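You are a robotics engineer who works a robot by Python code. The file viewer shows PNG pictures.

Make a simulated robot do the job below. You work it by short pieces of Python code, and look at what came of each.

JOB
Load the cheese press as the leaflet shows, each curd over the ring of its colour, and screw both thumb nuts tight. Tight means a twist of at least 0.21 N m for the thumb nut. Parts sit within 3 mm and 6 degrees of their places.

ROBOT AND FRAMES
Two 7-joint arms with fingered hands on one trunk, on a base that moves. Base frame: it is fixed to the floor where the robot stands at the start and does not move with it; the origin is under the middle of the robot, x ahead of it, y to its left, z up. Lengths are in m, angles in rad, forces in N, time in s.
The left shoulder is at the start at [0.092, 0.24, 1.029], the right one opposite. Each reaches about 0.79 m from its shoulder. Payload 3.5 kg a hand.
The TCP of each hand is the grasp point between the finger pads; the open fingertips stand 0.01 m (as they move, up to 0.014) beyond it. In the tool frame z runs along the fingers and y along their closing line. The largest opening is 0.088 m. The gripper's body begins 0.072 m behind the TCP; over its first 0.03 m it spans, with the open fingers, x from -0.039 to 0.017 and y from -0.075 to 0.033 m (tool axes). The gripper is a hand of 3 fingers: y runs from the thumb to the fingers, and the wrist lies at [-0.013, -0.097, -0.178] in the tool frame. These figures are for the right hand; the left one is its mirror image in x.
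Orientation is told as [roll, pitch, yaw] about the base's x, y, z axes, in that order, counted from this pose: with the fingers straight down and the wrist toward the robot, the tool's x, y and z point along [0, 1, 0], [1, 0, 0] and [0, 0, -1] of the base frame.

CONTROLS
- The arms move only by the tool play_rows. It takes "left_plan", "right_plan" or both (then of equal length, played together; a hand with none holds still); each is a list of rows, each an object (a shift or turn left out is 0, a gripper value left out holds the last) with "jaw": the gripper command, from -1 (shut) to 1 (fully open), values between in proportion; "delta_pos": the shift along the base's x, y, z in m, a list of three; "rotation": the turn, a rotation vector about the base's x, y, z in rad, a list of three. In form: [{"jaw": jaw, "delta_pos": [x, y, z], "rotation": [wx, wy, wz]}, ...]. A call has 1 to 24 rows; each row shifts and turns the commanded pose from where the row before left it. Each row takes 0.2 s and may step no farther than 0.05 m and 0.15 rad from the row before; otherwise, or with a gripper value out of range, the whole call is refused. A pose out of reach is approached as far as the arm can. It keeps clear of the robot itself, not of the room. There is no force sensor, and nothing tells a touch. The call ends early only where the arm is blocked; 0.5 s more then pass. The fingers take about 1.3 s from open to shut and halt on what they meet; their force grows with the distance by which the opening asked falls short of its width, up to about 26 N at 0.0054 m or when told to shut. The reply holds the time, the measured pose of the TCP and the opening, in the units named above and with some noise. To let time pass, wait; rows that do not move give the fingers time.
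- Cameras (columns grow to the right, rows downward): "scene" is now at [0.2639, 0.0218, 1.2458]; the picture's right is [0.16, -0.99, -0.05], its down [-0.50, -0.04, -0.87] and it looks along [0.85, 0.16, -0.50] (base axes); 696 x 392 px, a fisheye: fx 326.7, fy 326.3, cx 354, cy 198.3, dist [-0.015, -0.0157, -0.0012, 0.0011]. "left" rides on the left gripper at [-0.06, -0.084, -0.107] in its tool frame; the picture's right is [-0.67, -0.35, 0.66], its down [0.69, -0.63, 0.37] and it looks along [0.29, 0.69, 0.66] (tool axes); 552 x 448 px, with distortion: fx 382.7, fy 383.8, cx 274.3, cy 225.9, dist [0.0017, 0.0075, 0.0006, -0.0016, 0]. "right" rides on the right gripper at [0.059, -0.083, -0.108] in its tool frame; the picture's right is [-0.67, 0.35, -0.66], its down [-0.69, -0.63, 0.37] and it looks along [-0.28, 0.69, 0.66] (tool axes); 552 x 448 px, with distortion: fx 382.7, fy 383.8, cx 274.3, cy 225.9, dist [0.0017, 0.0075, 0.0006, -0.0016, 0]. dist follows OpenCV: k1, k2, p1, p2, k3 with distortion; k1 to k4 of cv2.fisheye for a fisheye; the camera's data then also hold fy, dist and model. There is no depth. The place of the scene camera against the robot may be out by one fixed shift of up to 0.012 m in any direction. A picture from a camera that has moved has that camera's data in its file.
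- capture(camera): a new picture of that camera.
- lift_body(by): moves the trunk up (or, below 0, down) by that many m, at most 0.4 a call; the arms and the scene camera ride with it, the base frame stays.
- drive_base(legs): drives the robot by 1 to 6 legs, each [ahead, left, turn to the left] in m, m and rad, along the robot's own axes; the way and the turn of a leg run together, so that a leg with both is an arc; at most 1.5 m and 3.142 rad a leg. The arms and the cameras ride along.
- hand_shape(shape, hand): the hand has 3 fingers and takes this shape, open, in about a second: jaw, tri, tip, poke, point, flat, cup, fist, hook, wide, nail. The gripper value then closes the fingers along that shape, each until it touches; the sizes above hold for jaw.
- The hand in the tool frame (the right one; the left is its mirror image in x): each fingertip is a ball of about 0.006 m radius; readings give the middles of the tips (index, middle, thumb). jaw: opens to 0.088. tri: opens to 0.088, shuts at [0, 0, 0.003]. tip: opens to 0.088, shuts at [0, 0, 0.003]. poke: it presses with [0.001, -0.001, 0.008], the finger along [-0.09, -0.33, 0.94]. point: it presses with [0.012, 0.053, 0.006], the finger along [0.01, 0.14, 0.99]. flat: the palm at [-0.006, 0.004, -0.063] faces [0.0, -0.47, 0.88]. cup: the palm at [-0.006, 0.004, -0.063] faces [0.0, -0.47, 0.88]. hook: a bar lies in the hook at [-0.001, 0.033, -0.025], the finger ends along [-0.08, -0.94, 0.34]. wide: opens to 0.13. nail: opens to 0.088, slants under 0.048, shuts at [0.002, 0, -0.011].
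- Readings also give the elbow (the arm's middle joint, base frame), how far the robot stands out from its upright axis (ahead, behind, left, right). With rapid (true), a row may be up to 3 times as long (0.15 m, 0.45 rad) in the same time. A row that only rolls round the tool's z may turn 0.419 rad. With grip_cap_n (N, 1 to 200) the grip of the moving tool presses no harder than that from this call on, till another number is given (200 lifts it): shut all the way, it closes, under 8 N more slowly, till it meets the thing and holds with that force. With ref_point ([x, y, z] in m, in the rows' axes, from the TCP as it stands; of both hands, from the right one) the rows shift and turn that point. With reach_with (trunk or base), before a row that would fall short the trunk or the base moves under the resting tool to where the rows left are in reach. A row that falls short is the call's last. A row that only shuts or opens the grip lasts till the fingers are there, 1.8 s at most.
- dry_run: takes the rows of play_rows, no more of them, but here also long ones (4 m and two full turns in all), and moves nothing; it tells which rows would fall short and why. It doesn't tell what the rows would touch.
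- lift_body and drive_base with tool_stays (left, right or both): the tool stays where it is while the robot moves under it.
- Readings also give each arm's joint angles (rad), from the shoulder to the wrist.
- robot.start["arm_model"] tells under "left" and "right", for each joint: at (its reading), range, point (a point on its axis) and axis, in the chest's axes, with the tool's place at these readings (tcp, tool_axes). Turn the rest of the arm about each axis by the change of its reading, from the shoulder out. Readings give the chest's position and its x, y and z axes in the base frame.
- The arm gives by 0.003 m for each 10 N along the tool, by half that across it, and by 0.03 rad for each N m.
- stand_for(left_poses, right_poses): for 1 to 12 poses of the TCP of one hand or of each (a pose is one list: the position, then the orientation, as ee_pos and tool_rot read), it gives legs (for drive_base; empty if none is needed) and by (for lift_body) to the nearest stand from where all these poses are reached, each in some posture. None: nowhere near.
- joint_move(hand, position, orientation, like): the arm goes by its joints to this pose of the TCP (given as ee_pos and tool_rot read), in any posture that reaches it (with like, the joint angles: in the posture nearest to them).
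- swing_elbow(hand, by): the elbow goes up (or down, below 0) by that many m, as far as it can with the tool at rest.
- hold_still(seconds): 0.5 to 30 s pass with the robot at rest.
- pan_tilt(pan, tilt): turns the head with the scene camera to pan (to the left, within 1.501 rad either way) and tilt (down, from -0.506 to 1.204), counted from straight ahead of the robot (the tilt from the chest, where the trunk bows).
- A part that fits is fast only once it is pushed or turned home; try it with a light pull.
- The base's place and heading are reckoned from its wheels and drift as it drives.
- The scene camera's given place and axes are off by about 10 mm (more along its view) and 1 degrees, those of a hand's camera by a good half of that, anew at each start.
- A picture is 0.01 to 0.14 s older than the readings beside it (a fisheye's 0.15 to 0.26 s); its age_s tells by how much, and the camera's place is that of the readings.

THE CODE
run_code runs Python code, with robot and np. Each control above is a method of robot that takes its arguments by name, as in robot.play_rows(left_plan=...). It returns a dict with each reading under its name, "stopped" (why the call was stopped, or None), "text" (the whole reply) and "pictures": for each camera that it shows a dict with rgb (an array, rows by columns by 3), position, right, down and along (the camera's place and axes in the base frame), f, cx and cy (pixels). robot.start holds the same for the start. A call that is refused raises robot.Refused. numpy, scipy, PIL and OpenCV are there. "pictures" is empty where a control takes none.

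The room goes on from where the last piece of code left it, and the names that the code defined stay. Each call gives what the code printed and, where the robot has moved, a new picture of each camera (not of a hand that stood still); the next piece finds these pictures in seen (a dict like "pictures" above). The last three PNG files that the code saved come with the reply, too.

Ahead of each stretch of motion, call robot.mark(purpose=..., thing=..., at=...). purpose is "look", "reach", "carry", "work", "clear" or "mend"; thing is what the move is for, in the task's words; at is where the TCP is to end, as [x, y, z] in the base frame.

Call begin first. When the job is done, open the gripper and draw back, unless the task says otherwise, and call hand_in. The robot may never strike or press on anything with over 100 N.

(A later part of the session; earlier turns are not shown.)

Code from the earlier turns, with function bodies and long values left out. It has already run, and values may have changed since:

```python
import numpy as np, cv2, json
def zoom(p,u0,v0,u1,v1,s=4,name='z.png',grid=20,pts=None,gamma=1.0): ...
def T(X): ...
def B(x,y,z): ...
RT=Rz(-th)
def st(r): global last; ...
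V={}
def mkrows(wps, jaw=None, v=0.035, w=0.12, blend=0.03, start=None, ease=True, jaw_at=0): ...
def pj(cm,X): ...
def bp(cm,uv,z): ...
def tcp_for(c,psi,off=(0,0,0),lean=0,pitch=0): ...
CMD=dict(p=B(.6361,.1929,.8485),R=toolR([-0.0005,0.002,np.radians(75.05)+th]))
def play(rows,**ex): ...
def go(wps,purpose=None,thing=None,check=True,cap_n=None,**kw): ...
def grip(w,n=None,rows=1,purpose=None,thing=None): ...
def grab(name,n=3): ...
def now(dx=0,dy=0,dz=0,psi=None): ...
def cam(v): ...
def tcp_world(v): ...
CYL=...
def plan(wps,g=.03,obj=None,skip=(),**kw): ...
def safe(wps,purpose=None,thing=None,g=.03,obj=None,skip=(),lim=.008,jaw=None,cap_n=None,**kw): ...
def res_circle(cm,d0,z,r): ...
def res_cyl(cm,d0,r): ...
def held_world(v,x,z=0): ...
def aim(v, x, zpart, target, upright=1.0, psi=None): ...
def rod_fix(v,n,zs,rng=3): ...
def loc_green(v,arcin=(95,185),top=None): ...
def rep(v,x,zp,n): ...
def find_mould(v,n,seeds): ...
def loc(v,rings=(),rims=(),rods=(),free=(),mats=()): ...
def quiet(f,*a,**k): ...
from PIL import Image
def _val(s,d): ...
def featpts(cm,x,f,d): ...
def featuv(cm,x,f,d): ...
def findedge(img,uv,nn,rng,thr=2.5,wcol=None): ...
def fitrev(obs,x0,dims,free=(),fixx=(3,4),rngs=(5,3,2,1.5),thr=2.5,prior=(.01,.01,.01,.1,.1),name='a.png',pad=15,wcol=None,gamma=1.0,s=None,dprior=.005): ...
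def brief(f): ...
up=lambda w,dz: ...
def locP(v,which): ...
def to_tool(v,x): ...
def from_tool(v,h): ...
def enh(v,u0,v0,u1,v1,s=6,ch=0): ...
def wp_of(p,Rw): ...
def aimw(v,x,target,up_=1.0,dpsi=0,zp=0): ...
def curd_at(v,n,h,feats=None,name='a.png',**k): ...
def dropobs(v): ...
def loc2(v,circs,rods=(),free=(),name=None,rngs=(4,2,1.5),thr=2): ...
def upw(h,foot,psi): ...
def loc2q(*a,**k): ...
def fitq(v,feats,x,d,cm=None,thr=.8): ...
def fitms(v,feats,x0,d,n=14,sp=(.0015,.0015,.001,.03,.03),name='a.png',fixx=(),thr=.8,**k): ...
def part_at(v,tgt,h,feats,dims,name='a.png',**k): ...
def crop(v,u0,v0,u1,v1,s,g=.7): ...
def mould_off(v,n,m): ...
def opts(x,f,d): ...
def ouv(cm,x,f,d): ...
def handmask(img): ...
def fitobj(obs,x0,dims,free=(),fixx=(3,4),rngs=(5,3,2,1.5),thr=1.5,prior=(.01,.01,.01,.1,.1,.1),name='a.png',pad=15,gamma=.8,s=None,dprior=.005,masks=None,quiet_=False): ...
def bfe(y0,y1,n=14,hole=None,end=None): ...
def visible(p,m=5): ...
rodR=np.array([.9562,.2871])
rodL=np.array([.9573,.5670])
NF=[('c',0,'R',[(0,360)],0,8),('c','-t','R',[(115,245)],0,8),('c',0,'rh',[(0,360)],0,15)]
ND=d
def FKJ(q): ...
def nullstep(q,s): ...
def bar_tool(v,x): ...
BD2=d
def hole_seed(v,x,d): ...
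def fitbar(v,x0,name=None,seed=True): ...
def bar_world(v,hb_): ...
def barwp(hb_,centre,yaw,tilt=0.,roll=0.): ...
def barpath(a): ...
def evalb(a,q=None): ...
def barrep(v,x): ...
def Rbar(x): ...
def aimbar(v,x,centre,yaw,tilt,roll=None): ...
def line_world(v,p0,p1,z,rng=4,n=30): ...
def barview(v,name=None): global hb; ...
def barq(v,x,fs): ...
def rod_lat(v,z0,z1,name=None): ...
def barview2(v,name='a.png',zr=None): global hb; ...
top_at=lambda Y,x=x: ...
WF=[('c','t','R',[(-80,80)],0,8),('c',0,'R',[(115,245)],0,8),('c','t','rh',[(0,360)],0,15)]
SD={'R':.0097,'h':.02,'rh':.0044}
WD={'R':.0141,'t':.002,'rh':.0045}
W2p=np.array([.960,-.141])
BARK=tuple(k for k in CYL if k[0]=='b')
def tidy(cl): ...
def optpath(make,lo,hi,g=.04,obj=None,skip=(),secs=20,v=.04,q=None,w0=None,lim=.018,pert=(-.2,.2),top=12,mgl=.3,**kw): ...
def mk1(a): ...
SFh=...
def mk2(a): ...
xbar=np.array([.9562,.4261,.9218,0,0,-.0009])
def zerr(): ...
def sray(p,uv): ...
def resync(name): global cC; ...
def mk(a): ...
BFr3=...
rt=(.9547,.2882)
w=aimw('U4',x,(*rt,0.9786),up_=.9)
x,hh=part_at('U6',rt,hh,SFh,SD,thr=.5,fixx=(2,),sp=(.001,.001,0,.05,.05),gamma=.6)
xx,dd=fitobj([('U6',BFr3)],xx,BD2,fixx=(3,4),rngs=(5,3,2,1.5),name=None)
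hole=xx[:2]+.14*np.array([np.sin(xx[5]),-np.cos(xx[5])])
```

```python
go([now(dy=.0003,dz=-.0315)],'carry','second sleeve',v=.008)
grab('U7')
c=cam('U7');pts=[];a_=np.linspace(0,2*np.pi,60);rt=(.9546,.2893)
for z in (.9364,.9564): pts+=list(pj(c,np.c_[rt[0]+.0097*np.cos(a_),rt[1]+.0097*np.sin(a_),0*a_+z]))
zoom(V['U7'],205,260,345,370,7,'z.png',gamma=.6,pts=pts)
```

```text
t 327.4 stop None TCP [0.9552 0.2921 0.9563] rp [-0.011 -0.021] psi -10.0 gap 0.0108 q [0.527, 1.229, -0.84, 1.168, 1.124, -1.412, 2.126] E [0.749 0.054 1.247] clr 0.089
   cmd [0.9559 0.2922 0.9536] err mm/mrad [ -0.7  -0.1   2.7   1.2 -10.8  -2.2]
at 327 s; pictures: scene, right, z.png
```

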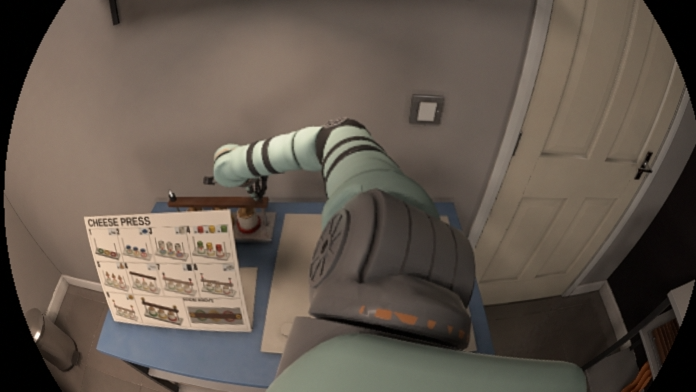

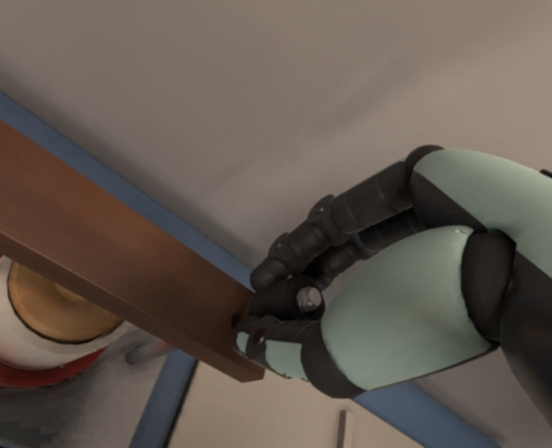

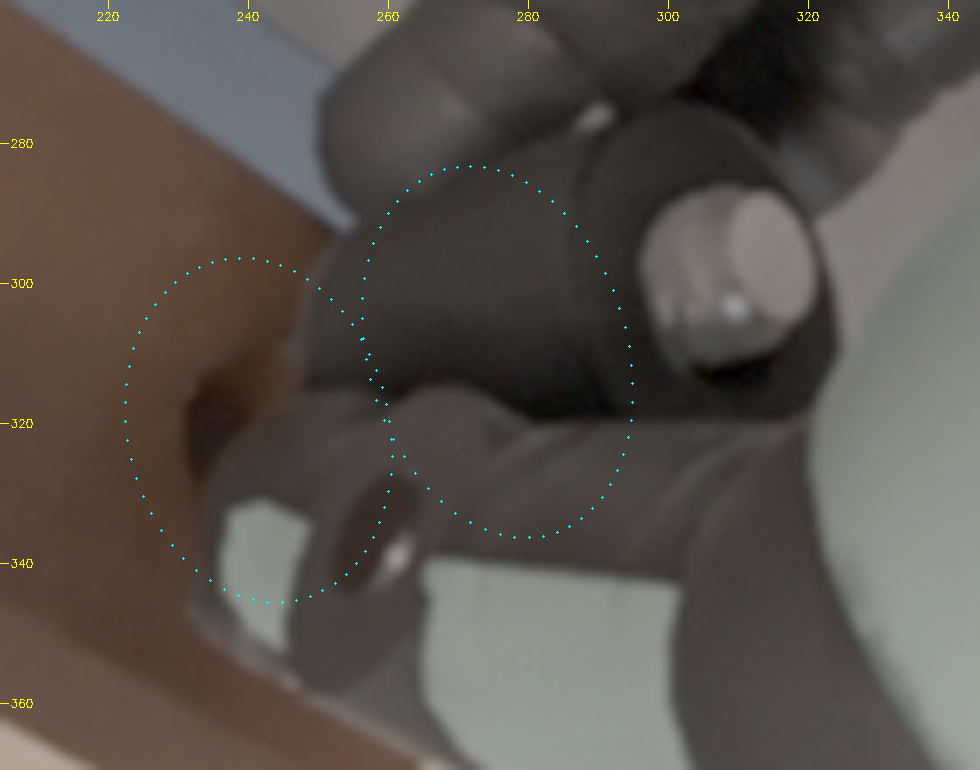

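```python
V['U7']['contact']=True
grip(.04,200,purpose='clear',thing='second sleeve')
grab('U8')
c=cam('U8');pts=[]
for z in (.9364,.9564): pts+=list(pj(c,np.c_[rt[0]+.0097*np.cos(a_),rt[1]+.0097*np.sin(a_),0*a_+z]))
zoom(V['U8'],205,260,345,370,7,'z.png',gamma=.6,pts=pts)
```

```text
t 329.0 stop None TCP [0.9539 0.2911 0.9517] rp [-0.012 -0.016] psi -10.1 gap 0.0393 q [0.522, 1.225, -0.841, 1.168, 1.121, -1.405, 2.129] E [0.749 0.055 1.246] clr 0.086
   cmd [0.9559 0.2922 0.9536] err mm/mrad [-1.9 -1.1 -1.9  1.1 -5.7 -3.2]
[[0.0053, 0.0258, 0.0032], [-0.0093, 0.0261, 0.0025], [0.0001, -0.0275, 0.0026]]
at 329 s; pictures: scene, right, z.png
```

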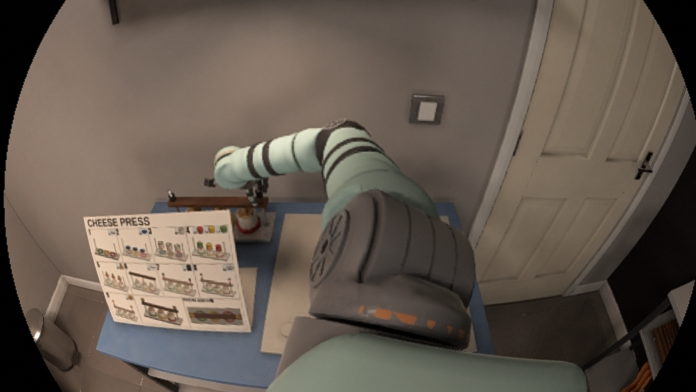

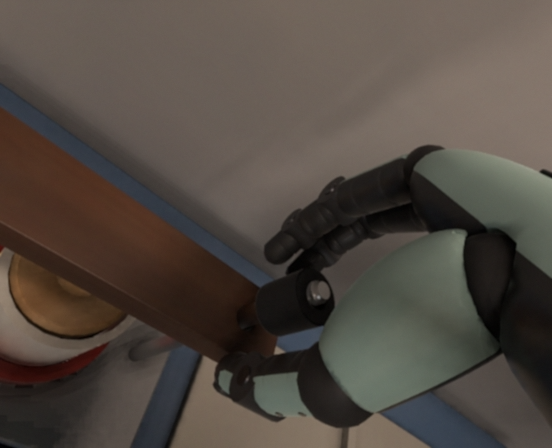

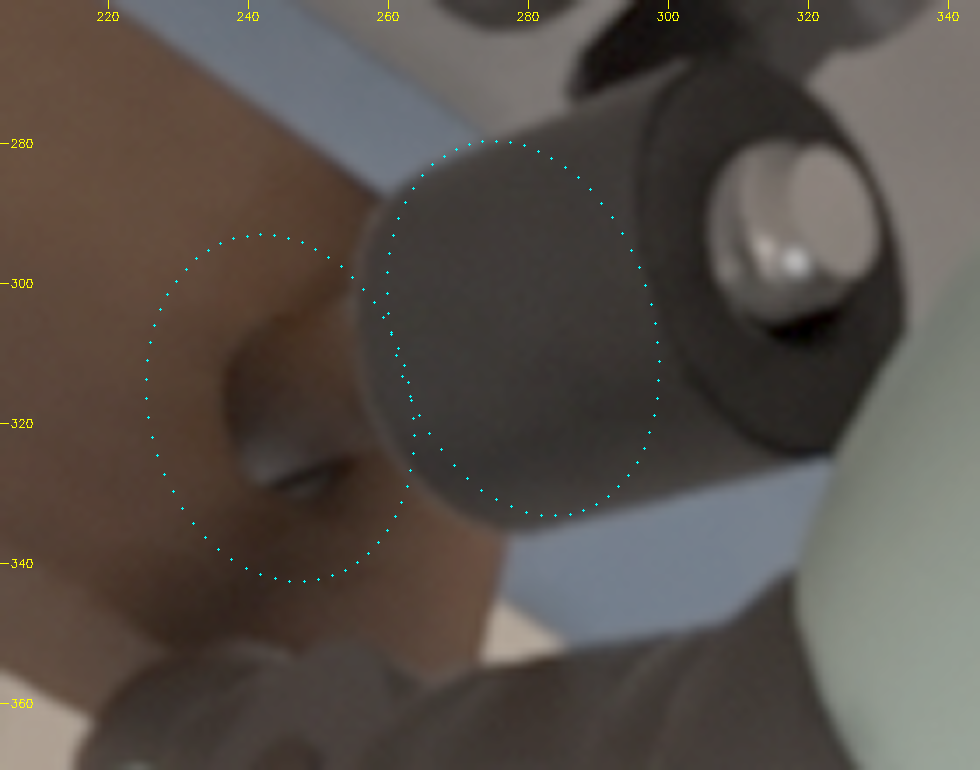

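```python
grab('U8',5)
F3=[('c','h','R',[(-50,80)],0,8),('s','.002','h-.002','R',(1,-1),8),('c',0,'R',[(105,255)],0,10),('c','h','R',[(110,250)],0,10)]
x=fitms('U8',F3,[*rt,.954,0,0],SD,thr=.5,fixx=(),sp=(.0005,.0005,.001,.02,.02),prior=(.002,.002,.002,.1,.1),gamma=.6,name='a.png')
xt,dt=fitrev([('U8',[('c',0,'r',[(0,345)],0,15)])],[*rt,.9772],{'r':.003},free=('r',),fixx=(3,4),prior=(.002,.002,.001,.1,.1),thr=.8,name='b.png',gamma=.7)
BFr4=[('l', ('w', -0.115, 'hb'), ('w', -0.04, 'hb'), 20), ('l', ('-w', -0.135, 'hb'), ('-w', -0.07, 'hb'), 20), ('l', ('-w', -0.135, 0), ('-w', -0.09, 0), 20), ('o', (0, '-S', 'hb'), 'rh', [(60, 250)], 12), ('l', ('-w+.009', '-L', 'hb'), ('-w+.014', '-L', 'hb'), 5)]
xx,dd=fitobj([('U8',BFr4)],xx,BD2,fixx=(3,4),rngs=(5,3,2,1.5),name=None)
hole=xx[:2]+.14*np.array([np.sin(xx[5]),-np.cos(xx[5])]); print('hole',hole,xx[2]+BD2['hb'])
print(tcp_world('U8')[0], cam('U8')[1])
Image.fromarray(crop('U8',285,260,345,335,12,.5)).save('z.png')
```

```text
fit [ 0.9537  0.2898  0.9541  0.0017 -0.0079] {} sd mm [0.14 0.17 0.17 3.86 3.72]
    [(13, 16, -0.01, 0.19), (15, 16, -0.05, 0.11), (10, 15, 0.06, 0.34), (13, 14, 0.07, 0.17)]
   q 0.61
fit [0.9551 0.2895 0.9773 0.     0.    ] {'r': 0.003} sd mm [0.74 0.84 0.84 0.04]
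    [(23, 23, -0.0, 0.1)]
fit [0.9547 0.429  0.9227 0.     0.     0.0005] {} sd mm [0.13 0.14 0.15 0.81]
    [(20, 20, 0.02, 0.05), (14, 20, -0.1, 0.15), (19, 20, 0.02, 0.08), (13, 16, -0.23, 0.23), (5, 5, -0.33, 0.33)]
hole [0.9548 0.289 ] 0.9361334854221369
[0.9547 0.2912 0.9523] [0.8866 0.3664 1.0544]
at 329 s; pictures: a.png, b.png, z.png
```

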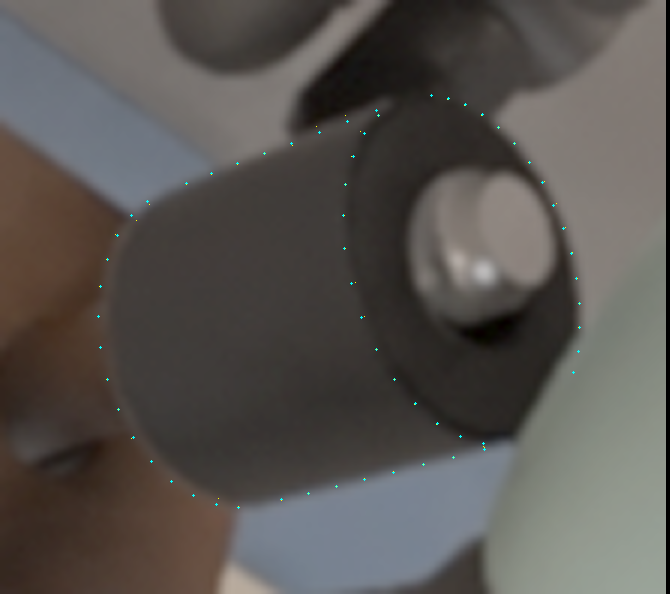

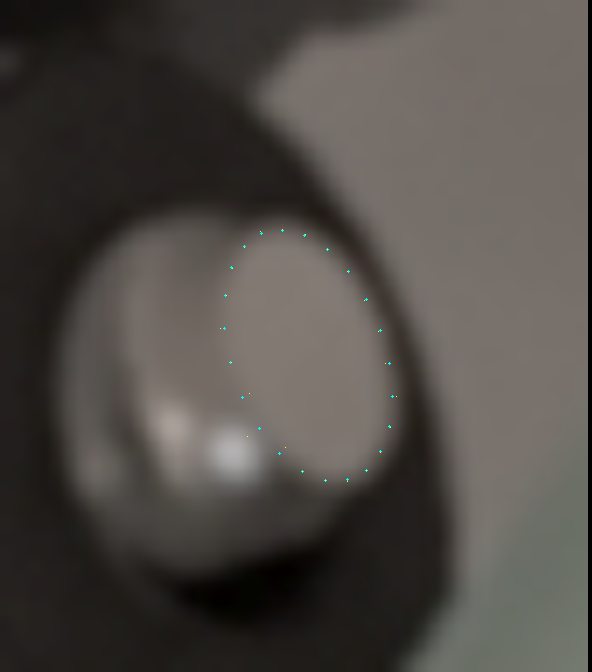

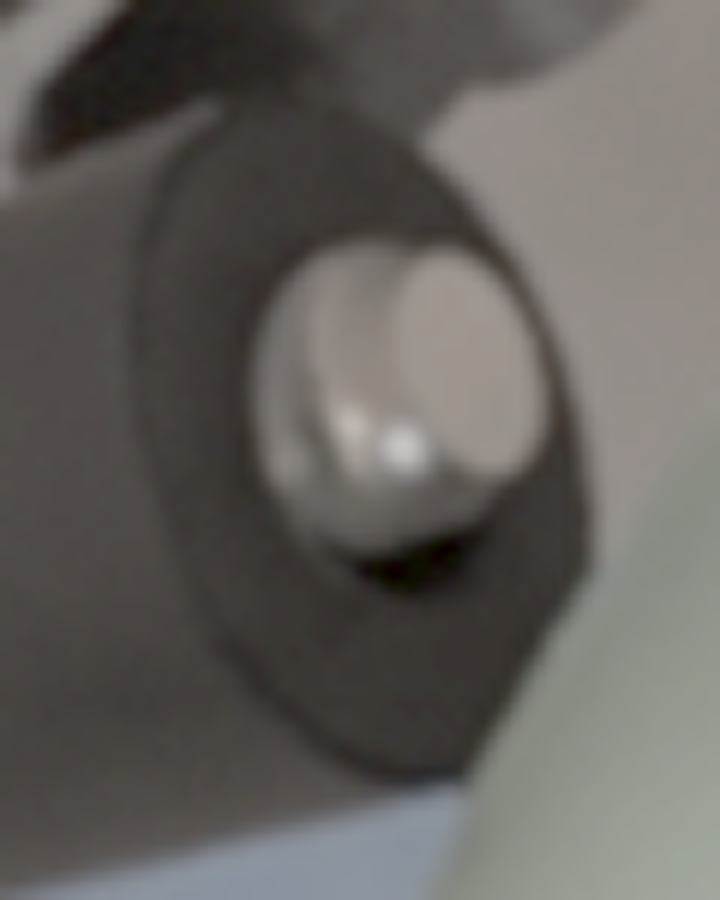

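```python
t,Rt=tcp_world('U8'); th_=t+Rt@np.array([0.0001,-0.0272,0.0026]); print(th_)
u=np.array([.98,.2]); u/=np.linalg.norm(u)
def dl(dist): return np.r_[x[:2]-u*dist-th_[:2], .9585-th_[2]]
d0=dl(.0097+.0072+.002); d1=dl(.0097+.0072-.0015); print(d0,d1)
rows=mkrows([now(*d0)],start=(CMD['p'],CMD['R']),v=.008,ease=False)+[{'delta_pos':[float(k) for k in B(*((d1-d0)/4))]}]*4
robot.mark(purpose='mend',thing='second sleeve',at=[float(k) for k in CMD['p']+B(*d1)])
play(rows); grab('U9')
c=cam('U9');pts=[]
for z in (.9364,.9564): pts+=list(pj(c,np.c_[rt[0]+.0097*np.cos(a_),rt[1]+.0097*np.sin(a_),0*a_+z]))
zoom(V['U9'],195,270,345,400,6,'z.png',gamma=.6,pts=pts)
```

```text
[0.928  0.2959 0.9494]
[ 0.0072 -0.0099  0.0091] [ 0.0106 -0.0092  0.0091]
t 330.6 stop None TCP [0.9676 0.2817 0.9617] rp [-0.012 -0.016] psi -10.1 gap 0.0393 q [0.532, 1.271, -0.869, 1.171, 1.155, -1.375, 2.1] E [0.751 0.049 1.255] clr 0.104
   cmd [0.9665 0.283  0.9628] err mm/mrad [ 1.1 -1.3 -1.1  1.1 -5.7 -3.2]
at 331 s; pictures: scene, right, z.png
```

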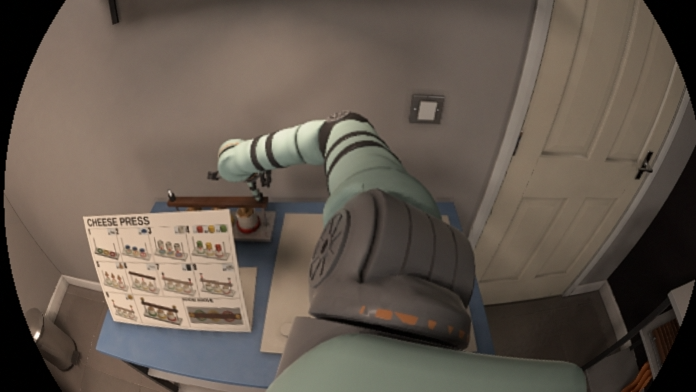

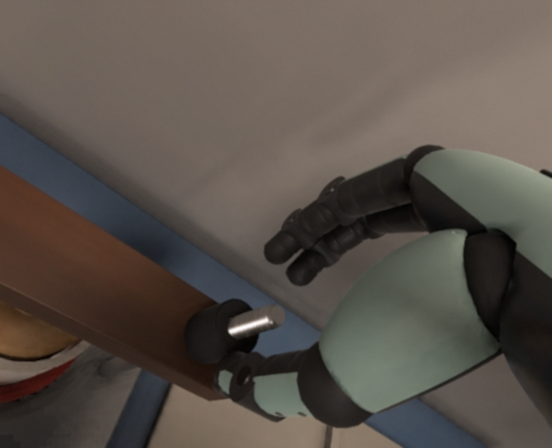

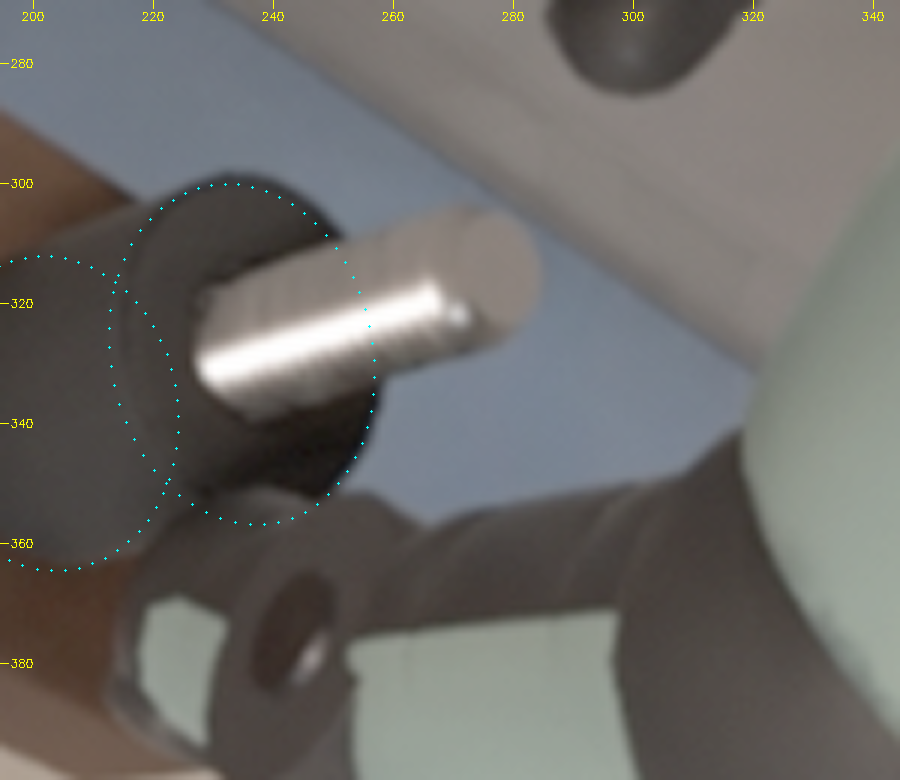

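```python
print(WF,WD,NF,ND)
print(visible(np.array([*W2p[:2],.83])))
```

```text
[('c', 't', 'R', [(-80, 80)], 0, 8), ('c', 0, 'R', [(115, 245)], 0, 8), ('c', 't', 'rh', [(0, 360)], 0, 15)] {'R': 0.0141, 't': 0.002, 'rh': 0.0045} [('c', 0, 'R', [(0, 360)], 0, 8), ('c', '-t', 'R', [(115, 245)], 0, 8), ('c', 0, 'rh', [(0, 360)], 0, 15)] {'R': np.float64(0.014796948686862687), 't': np.float64(0.00864487647717545), 'rh': np.float64(0.004209941060495676)}
[('R0', [243, 8], 0.71), ('R1', [180, 83], 0.82), ('G1', [346, 331], 0.3), ('G2', [384, 322], 0.28), ('G3', [384, 322], 0.28), ('I1', [185, 170], 0.23), ('I2', [227, 143], 0.21), ('I3', [227, 144], 0.21), ('L1', [406, 242], 0.41), ('L2', [438, 224], 0.39), ('L3', [420, 231], 0.4), ('P1', [359, 93], 0.48), ('P2', [388, 81], 0.47), ('P3', [372, 90], 0.47), ('Q1', [424, 250], 0.39), ('Q2', [464, 241], 0.38), ('Q3', [463, 241], 0.38), ('Q4', [442, 248], 0.39), ('Q5', [442, 248], 0.39), ('Q6', [384, 269], 0.4), ('T1', [343, 350], 0.24), ('T2', [390, 348], 0.23), ('T3', [362, 349], 0.24)]
at 331 s; pictures: none, as the robot has not moved
```

```python
Image.fromarray(np.hstack([crop('I2',147,73,307,213,4),crop('T2',310,278,470,418,4)])).save('z.png')
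Image.fromarray(V['I2']['rgb']).save('a.png')
c=cam('T2'); print(bp(c,np.array([[390,348.]]),.8313))
print(bp(cam('U5'),np.array([[313,412.],[311,447]]),.835))
```

```text
[[ 0.9591 -0.139   0.8313]]
[[0.993  0.096  0.835 ]
 [0.9655 0.0924 0.835 ]]
at 331 s; pictures: z.png, a.png
```

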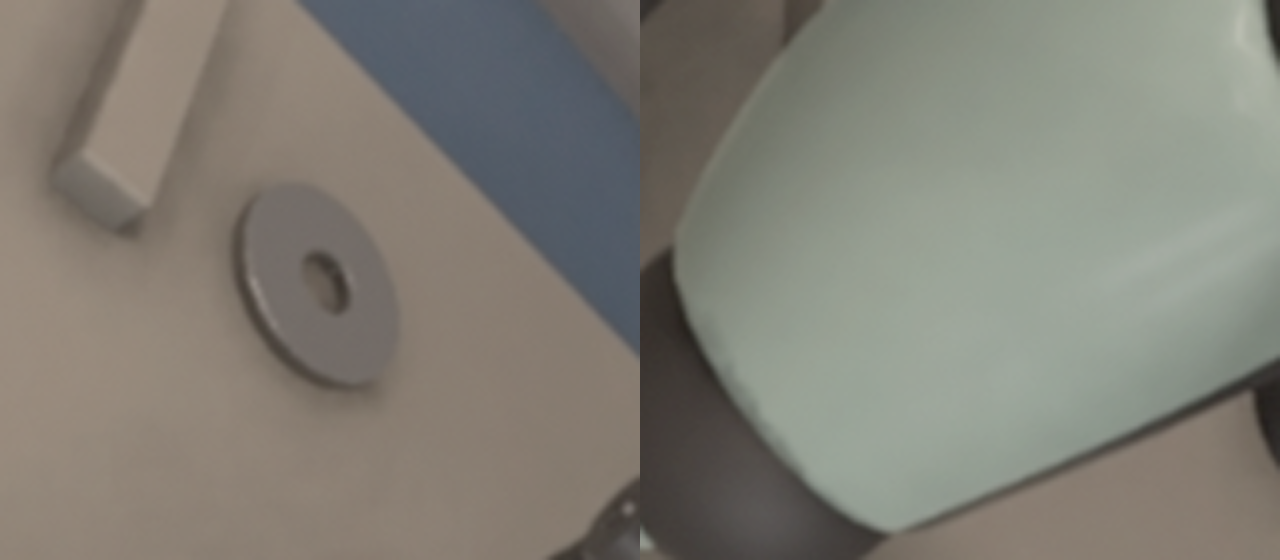

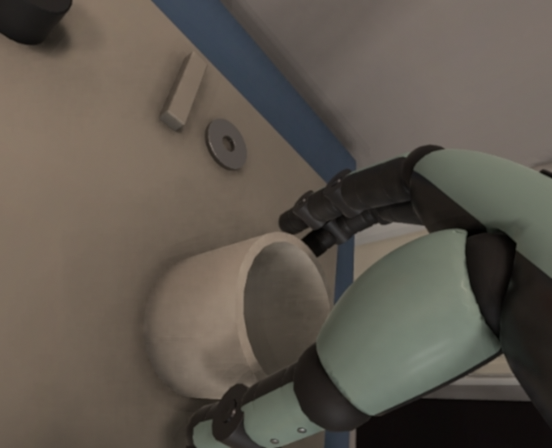

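```python
c=cam('I2')
px=lambda a,b:np.array([[147+a/4-.5,73+b/4-.5]])
for nm,(a,b),z in [('bottom near-left',(55,180),.8293),('bottom near-right',(122,230),.8293)]:
    print(nm,bp(c,px(a,b),z))
for z in (.835,.837,.839):
    print(z,bp(c,px(82,150),z),bp(c,px(148,205),z),bp(c,np.array([[207.,60]]),z))
xw,dw=fitrev([('I2',WF)],[*W2p[:2],.8293],WD,free=('R','t','rh'),fixx=(2,3,4),thr=1,name='a.png')
print(last["right joints allow a turn about the tool's z of"])
```

```text
bottom near-left [[ 0.9449 -0.1035  0.8293]]
bottom near-right [[ 0.9454 -0.1129  0.8293]]
0.835 [[ 0.9456 -0.1027  0.835 ]] [[ 0.9456 -0.1121  0.835 ]] [[ 0.9923 -0.1124  0.835 ]]
0.837 [[ 0.9436 -0.1019  0.837 ]] [[ 0.9436 -0.1111  0.837 ]] [[ 0.9895 -0.1114  0.837 ]]
0.839 [[ 0.9416 -0.101   0.839 ]] [[ 0.9416 -0.1101  0.839 ]] [[ 0.9868 -0.1105  0.839 ]]
fit [ 0.9612 -0.1422  0.8293  0.      0.    ] {'R': 0.014, 't': 0.0003, 'rh': 0.0043} sd mm [0.13 0.1  0.09 0.16 0.05]
    [(20, 20, -0.0, 0.05), (16, 16, -0.11, 0.32), (24, 24, 0.0, 0.11)]
[0.873, -0.873]
at 331 s; pictures: a.png
```

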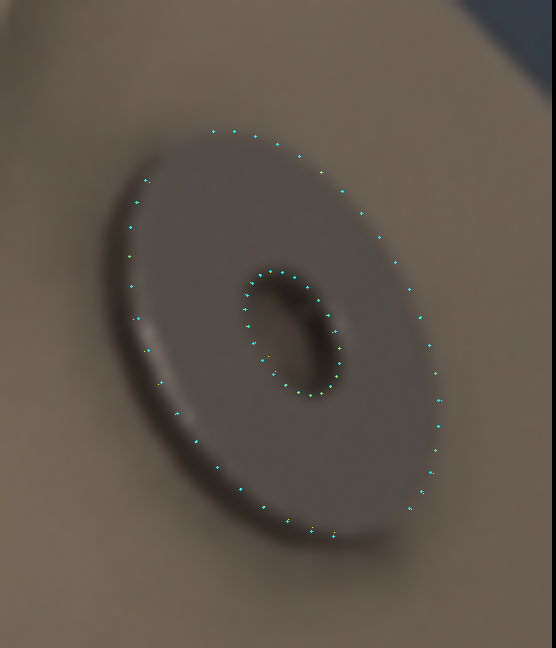

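```python
W2b=np.array([.9605,-.1402])
CYL.pop('s2',None); CYL['slR']=(rodR[0],rodR[1],.9555,.0097); CYL['slL']=(rodL[0],rodL[1],.9555,.0097)
w0=now()
def mk(a):
    return [(w0[0]-.007,w0[1]+.003,w0[2]+.012,w0[3]),(w0[0]-.008,w0[1],1.012,w0[3]),(a[0],a[1],a[2],a[3]),tcp_for((*W2b,.875),-35,(.002,0,0))]
a=optpath(mk,[.9,-.05,.93,-45],[.96,.2,1.02,-10],g=.02,skip=('slR','rodR')+tuple(BARK),secs=8,blend=.012)
plan(mk(a),.02,None,(),v=.04,blend=.012);
plan(mk(a)+[tcp_for((*W2b,.83),-35,(.002,0,0))],.02,None,(),v=.04,blend=.012);
```

```text
145 cost 0.24 robust 0.26 a [0.95, 0.2, 0.953, -19.879] 
  rows 14 dq 0.10 mg 0.36 clr 0.112 end [-0.36  1.57 -1.01  1.27  0.88 -0.53  2.64  0.74 -0.11  1.31] {'table': 0.037}
plan n 14 end q [-0.36  1.57 -1.01  1.27  0.88 -0.53  2.64] E [ 0.74 -0.11  1.31] maxdq 0.10 mg 0.36 err 0.000 {'table': (0.037, 13, 1), 'rodR': (0.01, 0, 2), 'b0': (0.036, 0, 2), 'b1': (0.036, 0, 2), 'b2': (0.038, 0, 2), 'b3': (0.044, 0, 2), 'slR': (0.019, 0, 2)}
plan n 15 end q [-0.28  1.41 -1.02  1.08  0.88 -0.52  2.55] E [ 0.73 -0.11  1.26] maxdq 0.14 mg 0.36 err 0.000 {'table': (-0.008, 14, 1), 'rodR': (0.01, 0, 2), 'b0': (0.036, 0, 2), 'b1': (0.036, 0, 2), 'b2': (0.038, 0, 2), 'b3': (0.044, 0, 2), 'slR': (0.019, 0, 2)}
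at 331 s; pictures: none, as the robot has not moved
```

```python
W=mk([.95,.17,.975,-20])
safe(W,'reach','washer',g=.02,v=.04,blend=.012)
grab('X0')
r=robot.hand_shape(shape='nail',hand='right'); st(r); print(r['right_fingertips'],r['right_finger_gap'])
grab('X1')
WF2=[('c', 't', 'R', [(0, 360)], 0, 8), ('c', 't', 'rh', [(0, 360)], 0, 15)]
xw=fitms('X1',WF2,[*W2b,.8293,0,0],WD,fixx=(2,3,4),thr=1,sp=(.002,.002,0,0,0),gamma=.7)
print(to_tool('X1',xw))
```

```text
plan n 14 end q [-0.34  1.58 -1.04  1.27  0.87 -0.52  2.65] E [ 0.74 -0.11  1.31] maxdq 0.11 mg 0.35 err 0.000 {'table': (0.037, 13, 1), 'rodR': (0.01, 0, 2), 'b0': (0.036, 0, 2), 'b1': (0.036, 0, 2), 'b2': (0.038, 0, 2), 'b3': (0.044, 0, 2), 'slR': (0.019, 0, 2)}
t 334.5 stop None TCP [ 0.958  -0.1414  0.8738] rp [-0.005 -0.006] psi -35.2 gap 0.0395 q [-0.321, 1.576, -1.056, 1.267, 0.894, -0.529, 2.637] E [ 0.743 -0.102  1.309] clr 0.391
   cmd [ 0.9594 -0.1418  0.875 ] err mm/mrad [-1.4  0.4 -1.2 -7.5 -2.  -3.1]
t 335.4 stop None TCP [ 0.9577 -0.1416  0.874 ] rp [-0.005 -0.006] psi -35.1 gap 0.0779 q [-0.321, 1.576, -1.056, 1.269, 0.892, -0.529, 2.641] E [ 0.739 -0.103  1.308] clr 0.391
[[0.0005, 0.0485, 0.0018], [-0.0078, -0.0031, -0.0373], [0.0001, -0.0501, 0.0003]] 0.0779
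fit [ 0.9603 -0.1402  0.8293  0.      0.    ] {} sd mm [0.03 0.03]
    [(40, 45, -0.03, 0.13), (22, 24, -0.15, 0.23)]
   q 0.68
(array([0.0035, 0.0004, 0.0447]), array([-0.0035,  0.004 , -1.    ]))
at 337 s; pictures: scene, right, a.png
```

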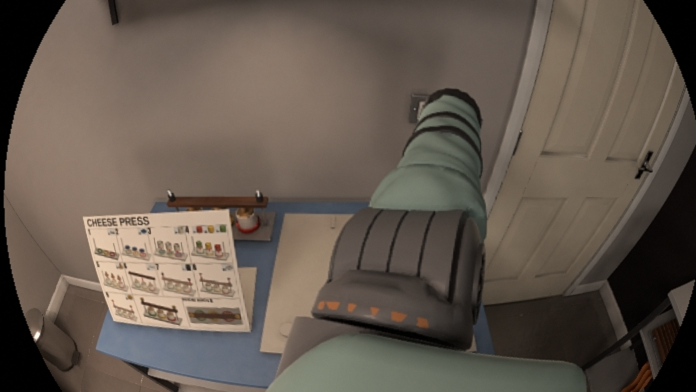

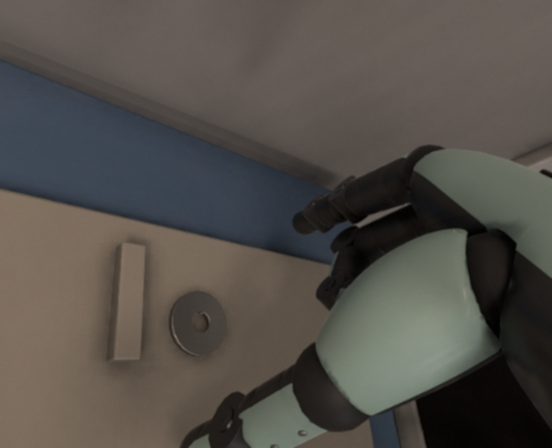

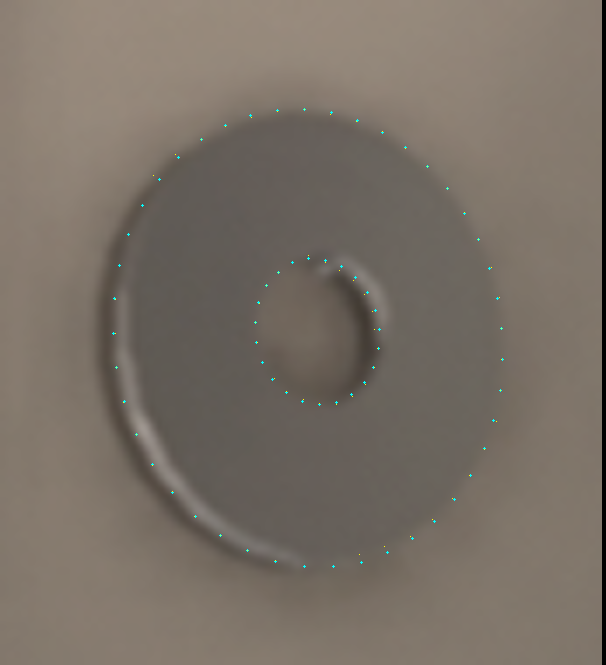

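```python
W2b=xw[:2].copy()
tw,_=tcp_world('X1'); dz0=tw-T(CMD['p']); print(dz0)
wg=tcp_for((*W2b,.848),-35,(.001,0,0)); wg=tuple(np.array(wg[:3])-dz0*[1,1,0])+wg[3:]
go([wg],'reach','washer',v=.006,jaw=.038)
print(last['right_fingertips'],last['right_finger_gap'])
grab('X2')
xw=fitms('X2',WF2,[*W2b,.8293,0,0],WD,fixx=(2,3,4),thr=1,sp=(.002,.002,0,0,0),gamma=.7)
print(to_tool('X2',xw))
zoom(V['X2'],170,220,350,400,5,'z.png',gamma=.6)
```

```text
[-0.0014 -0.0008 -0.0009]
t 341.1 stop None TCP [ 0.9605 -0.14    0.8477] rp [-0.005 -0.006] psi -35.1 gap 0.0376 q [-0.269, 1.475, -1.065, 1.15, 0.913, -0.532, 2.567] E [ 0.738 -0.1    1.28 ] clr 0.388
   cmd [ 0.9612 -0.1402  0.848 ] err mm/mrad [-0.7  0.3 -0.3 -7.5 -2.  -2.1]
[[0.0011, 0.0247, -0.011], [-0.0072, -0.0035, -0.0398], [0.0011, -0.0252, -0.0119]] 0.0376
fit [ 0.9602 -0.1417  0.8293  0.      0.    ] {} sd mm [0.04 0.04]
    [(34, 45, 0.26, 0.29), (22, 24, -0.12, 0.33)]
   q 0.58
(array([-0.0009,  0.0004,  0.0183]), array([-0.0034,  0.0042, -1.    ]))
at 341 s; pictures: scene, right, a.png, z.png
```

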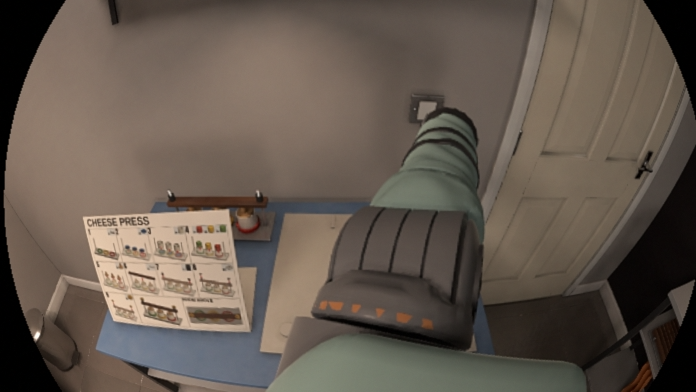

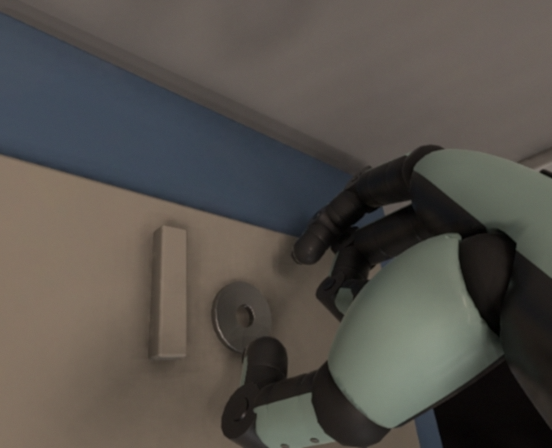

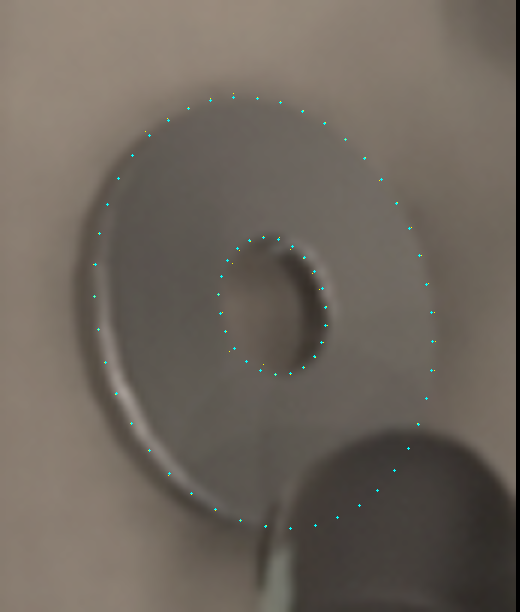

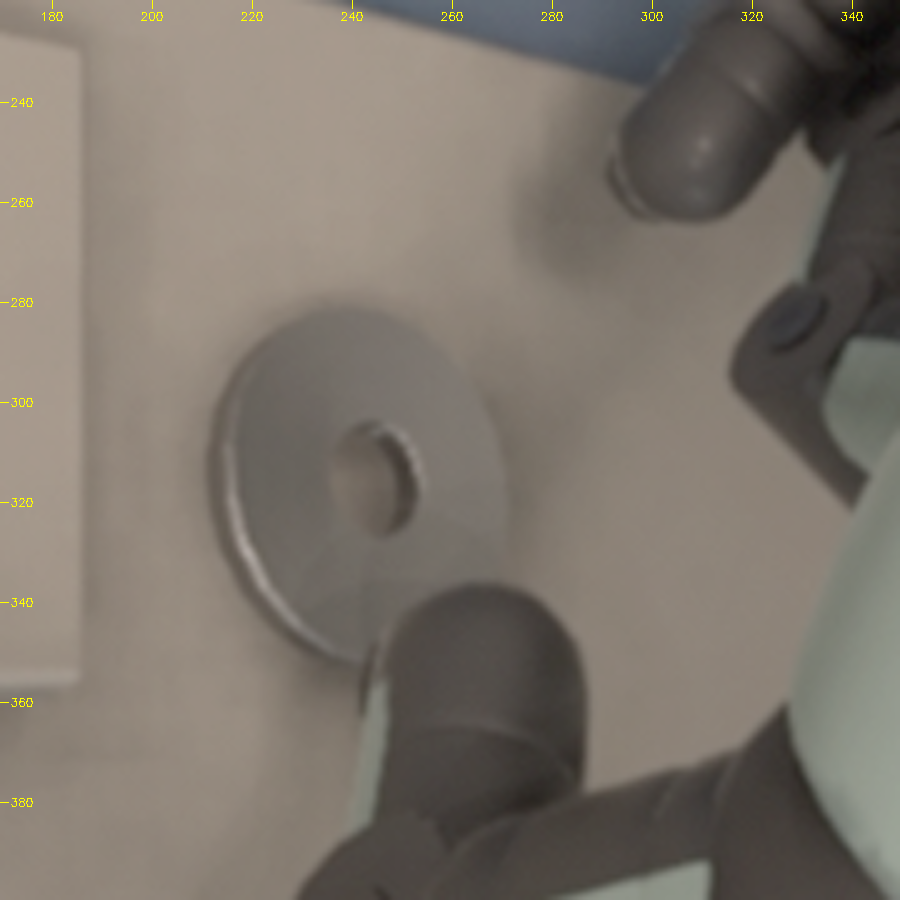

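```python
def ballpts(v,tip,r,n=40):
    c=cam(v);t,Rt=tcp_world(v);X=t+Rt@np.array(tip);e=X-c[1];e/=np.linalg.norm(e);a1=np.cross(e,[0,0,1.]);a1/=np.linalg.norm(a1);a2=np.cross(e,a1);aa=np.linspace(0,2*np.pi,n)
    return list(pj(c,X+r*(np.outer(np.cos(aa),a1)+np.outer(np.sin(aa),a2))))
pts=ballpts('X2',(.0011,.0247,-.011),.006)+ballpts('X2',(.0011,-.0252,-.0119),.006)
zoom(V['X2'],200,220,340,400,6,'z.png',gamma=.6,pts=pts)
WF3=[('c', 't', 'R', [(-55, 175)], 0, 6), ('c', 't', 'rh', [(0, 360)], 0, 15)]
for v in('X0','X1','X2'):
    xx_,dd_=fitrev([(v,WF3)],[*W2b,.8293],WD,fixx=(3,4),thr=1,name='a.png',free=('rh',)); print(to_tool(v,xx_)[0])
```

```text
fit [ 0.9601 -0.1404  0.8294  0.      0.    ] {'rh': 0.0044} sd mm [0.14 0.31 0.46 0.05]
    [(34, 38, 0.02, 0.14), (22, 24, -0.02, 0.26)]
[0.0031 0.0002 0.0446]
fit [ 0.9602 -0.1401  0.8295  0.      0.    ] {'rh': 0.0044} sd mm [0.13 0.29 0.44 0.06]
    [(34, 38, 0.0, 0.16), (22, 24, -0.05, 0.27)]
[0.0035 0.0002 0.0446]
fit [ 0.9597 -0.1405  0.8308  0.      0.    ] {'rh': 0.0044} sd mm [0.12 0.29 0.35 0.05]
    [(30, 38, -0.01, 0.1), (22, 24, 0.01, 0.25)]
[-0.0002 -0.0007  0.0167]
at 341 s; pictures: z.png, a.png
```

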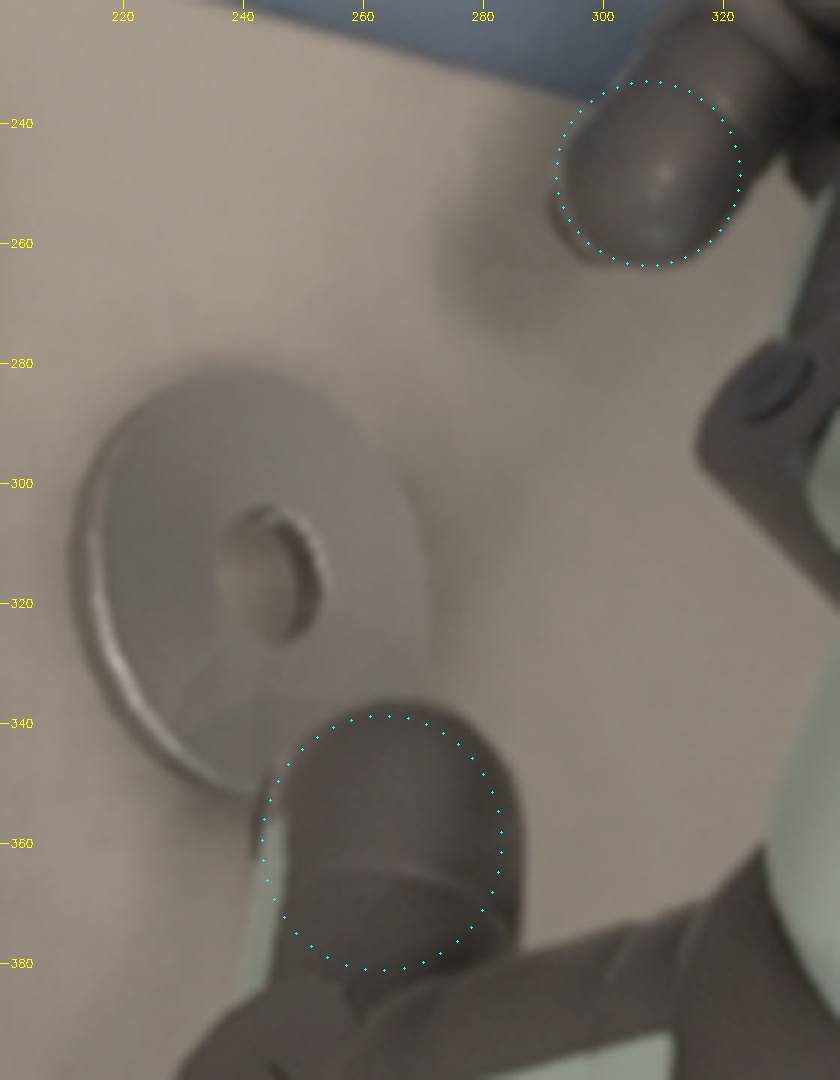

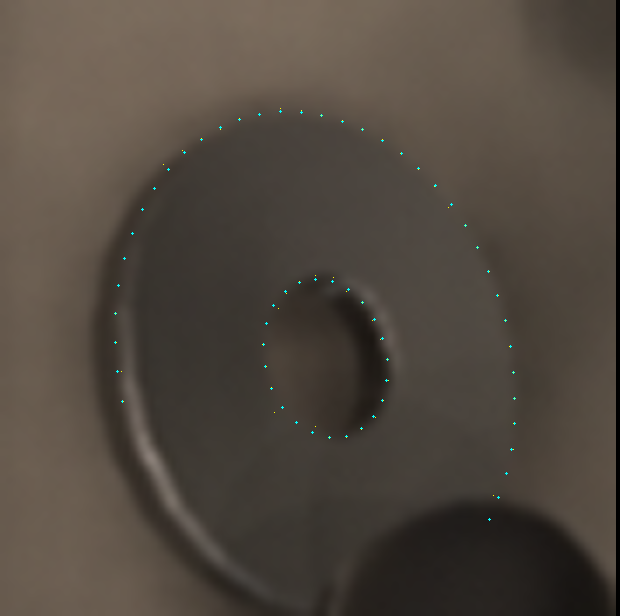

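```python
def tshift(dx=0,dy=0,dz=0):
    d=RT@CMD['R']@np.array([dx,dy,0]); return now(d[0],d[1],dz)
go([tshift(-.0015,0,-.0195)],'reach','washer',v=.007)
grab('X3')
xx_,dd_=fitrev([('X3',[('c', 't', 'R', [(-30, 170)], 0, 6), ('c', 't', 'rh', [(0, 360)], 0, 15)])],[*W2b,.8293],{**WD,'rh':.0044},fixx=(3,4),thr=1,name='a.png'); print(to_tool('X3',xx_)[0])
print(last['right_fingertips'])
zoom(V['X3'],200,220,340,400,6,'z.png',gamma=.6)
```

```text
t 342.4 stop None TCP [ 0.9588 -0.1421  0.8289] rp [-0.003 -0.003] psi -35.1 gap 0.0381 q [-0.25, 1.405, -1.066, 1.072, 0.904, -0.522, 2.538] E [ 0.73  -0.101  1.259] clr 0.389
   cmd [ 0.9603 -0.1415  0.8285] err mm/mrad [-1.5 -0.6  0.4 -4.2 -0.7 -2.1]
fit [ 0.9604 -0.1411  0.8295  0.      0.    ] {} sd mm [0.14 0.33 0.33]
    [(27, 33, 0.04, 0.15), (20, 24, -0.26, 0.35)]
[ 0.0019  0.0003 -0.0012]
[[0.0013, 0.0252, -0.0105], [-0.008, -0.0029, -0.0387], [0.0011, -0.0252, -0.0119]]
at 342 s; pictures: scene, right, a.png, z.png
```

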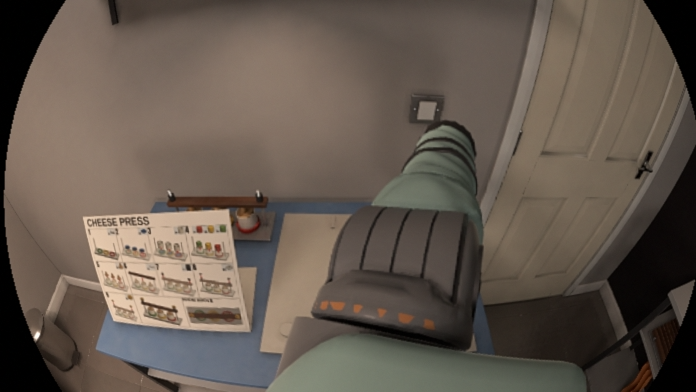

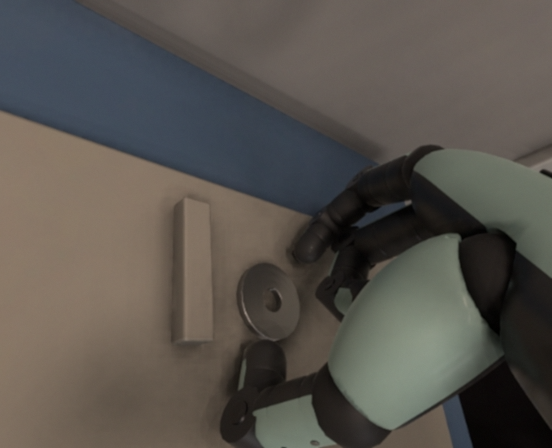

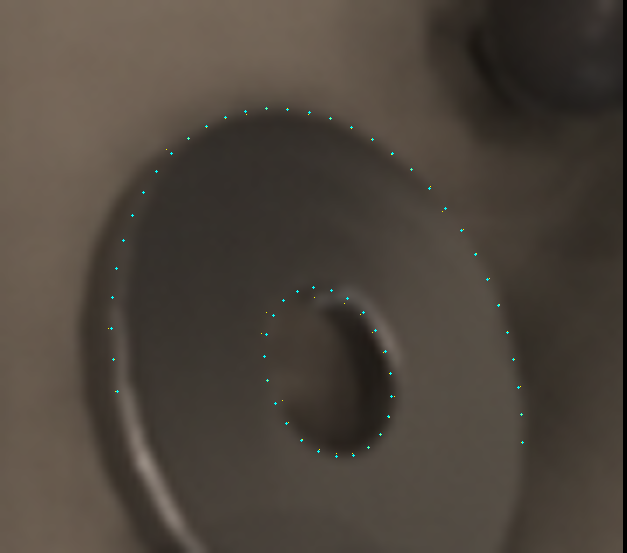

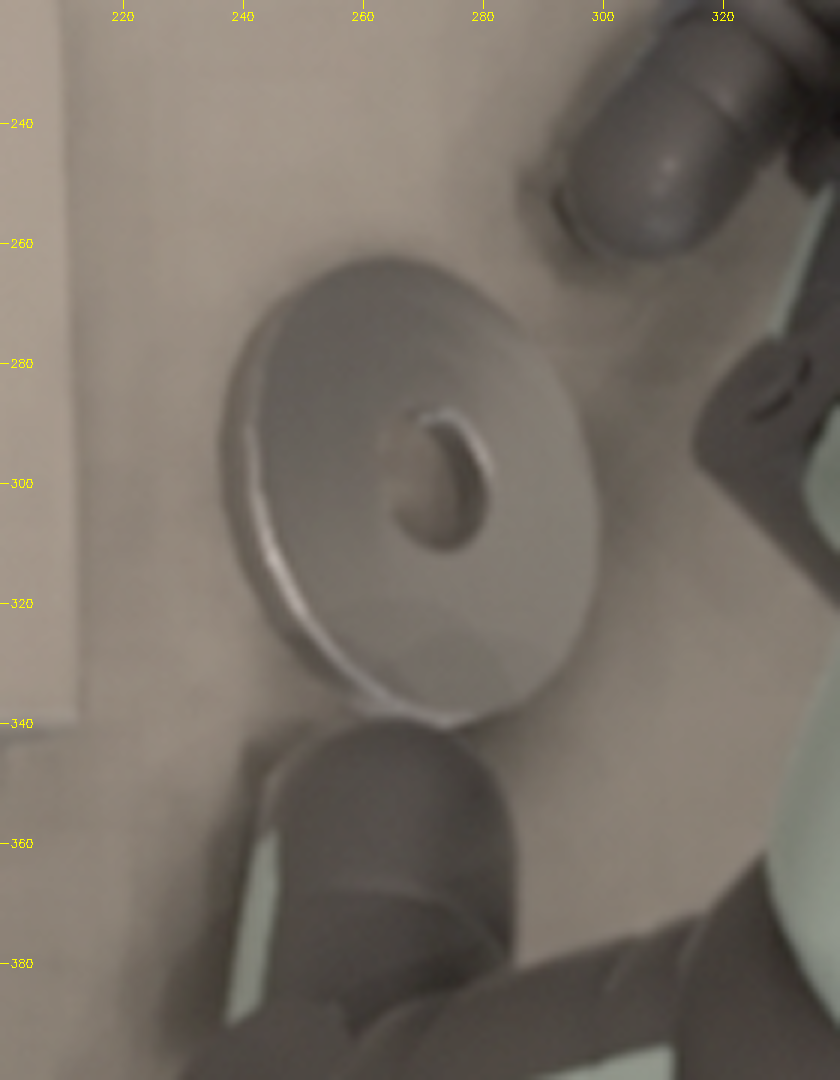

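```python
go([tshift(.0004,0,-.003)],'reach','washer',v=.002,ease=False)
grab('X4'); V['X4']['contact']=True
xx_,dd_=fitrev([('X4',[('c', 't', 'R', [(-30, 170)], 0, 6), ('c', 't', 'rh', [(0, 360)], 0, 15)])],[*W2b,.8293],{**WD,'rh':.0044},fixx=(3,4),thr=1,name=None); print(to_tool('X4',xx_)[0])
print(last['right_fingertips'])
Image.fromarray(np.hstack([crop(v,200,225,340,448,4,.6) for v in ('X3','X4')])).save('z.png')
```

```text
t 343.0 stop None TCP [ 0.9598 -0.1424  0.8244] rp [-0.003 -0.003] psi -35.1 gap 0.0381 q [-0.241, 1.391, -1.068, 1.054, 0.906, -0.524, 2.527] E [ 0.728 -0.101  1.255] clr 0.389
   cmd [ 0.9605 -0.1411  0.8255] err mm/mrad [-0.7 -1.2 -1.1 -4.2 -0.7 -2.1]
fit [ 0.9607 -0.1423  0.8294  0.      0.    ] {} sd mm [0.15 0.36 0.34]
    [(26, 33, -0.05, 0.2), (21, 24, -0.1, 0.32)]
[ 0.0009  0.001  -0.0046]
[[0.0013, 0.0252, -0.0105], [-0.008, -0.0029, -0.0387], [0.0011, -0.0252, -0.0119]]
at 343 s; pictures: scene, right, z.png
```

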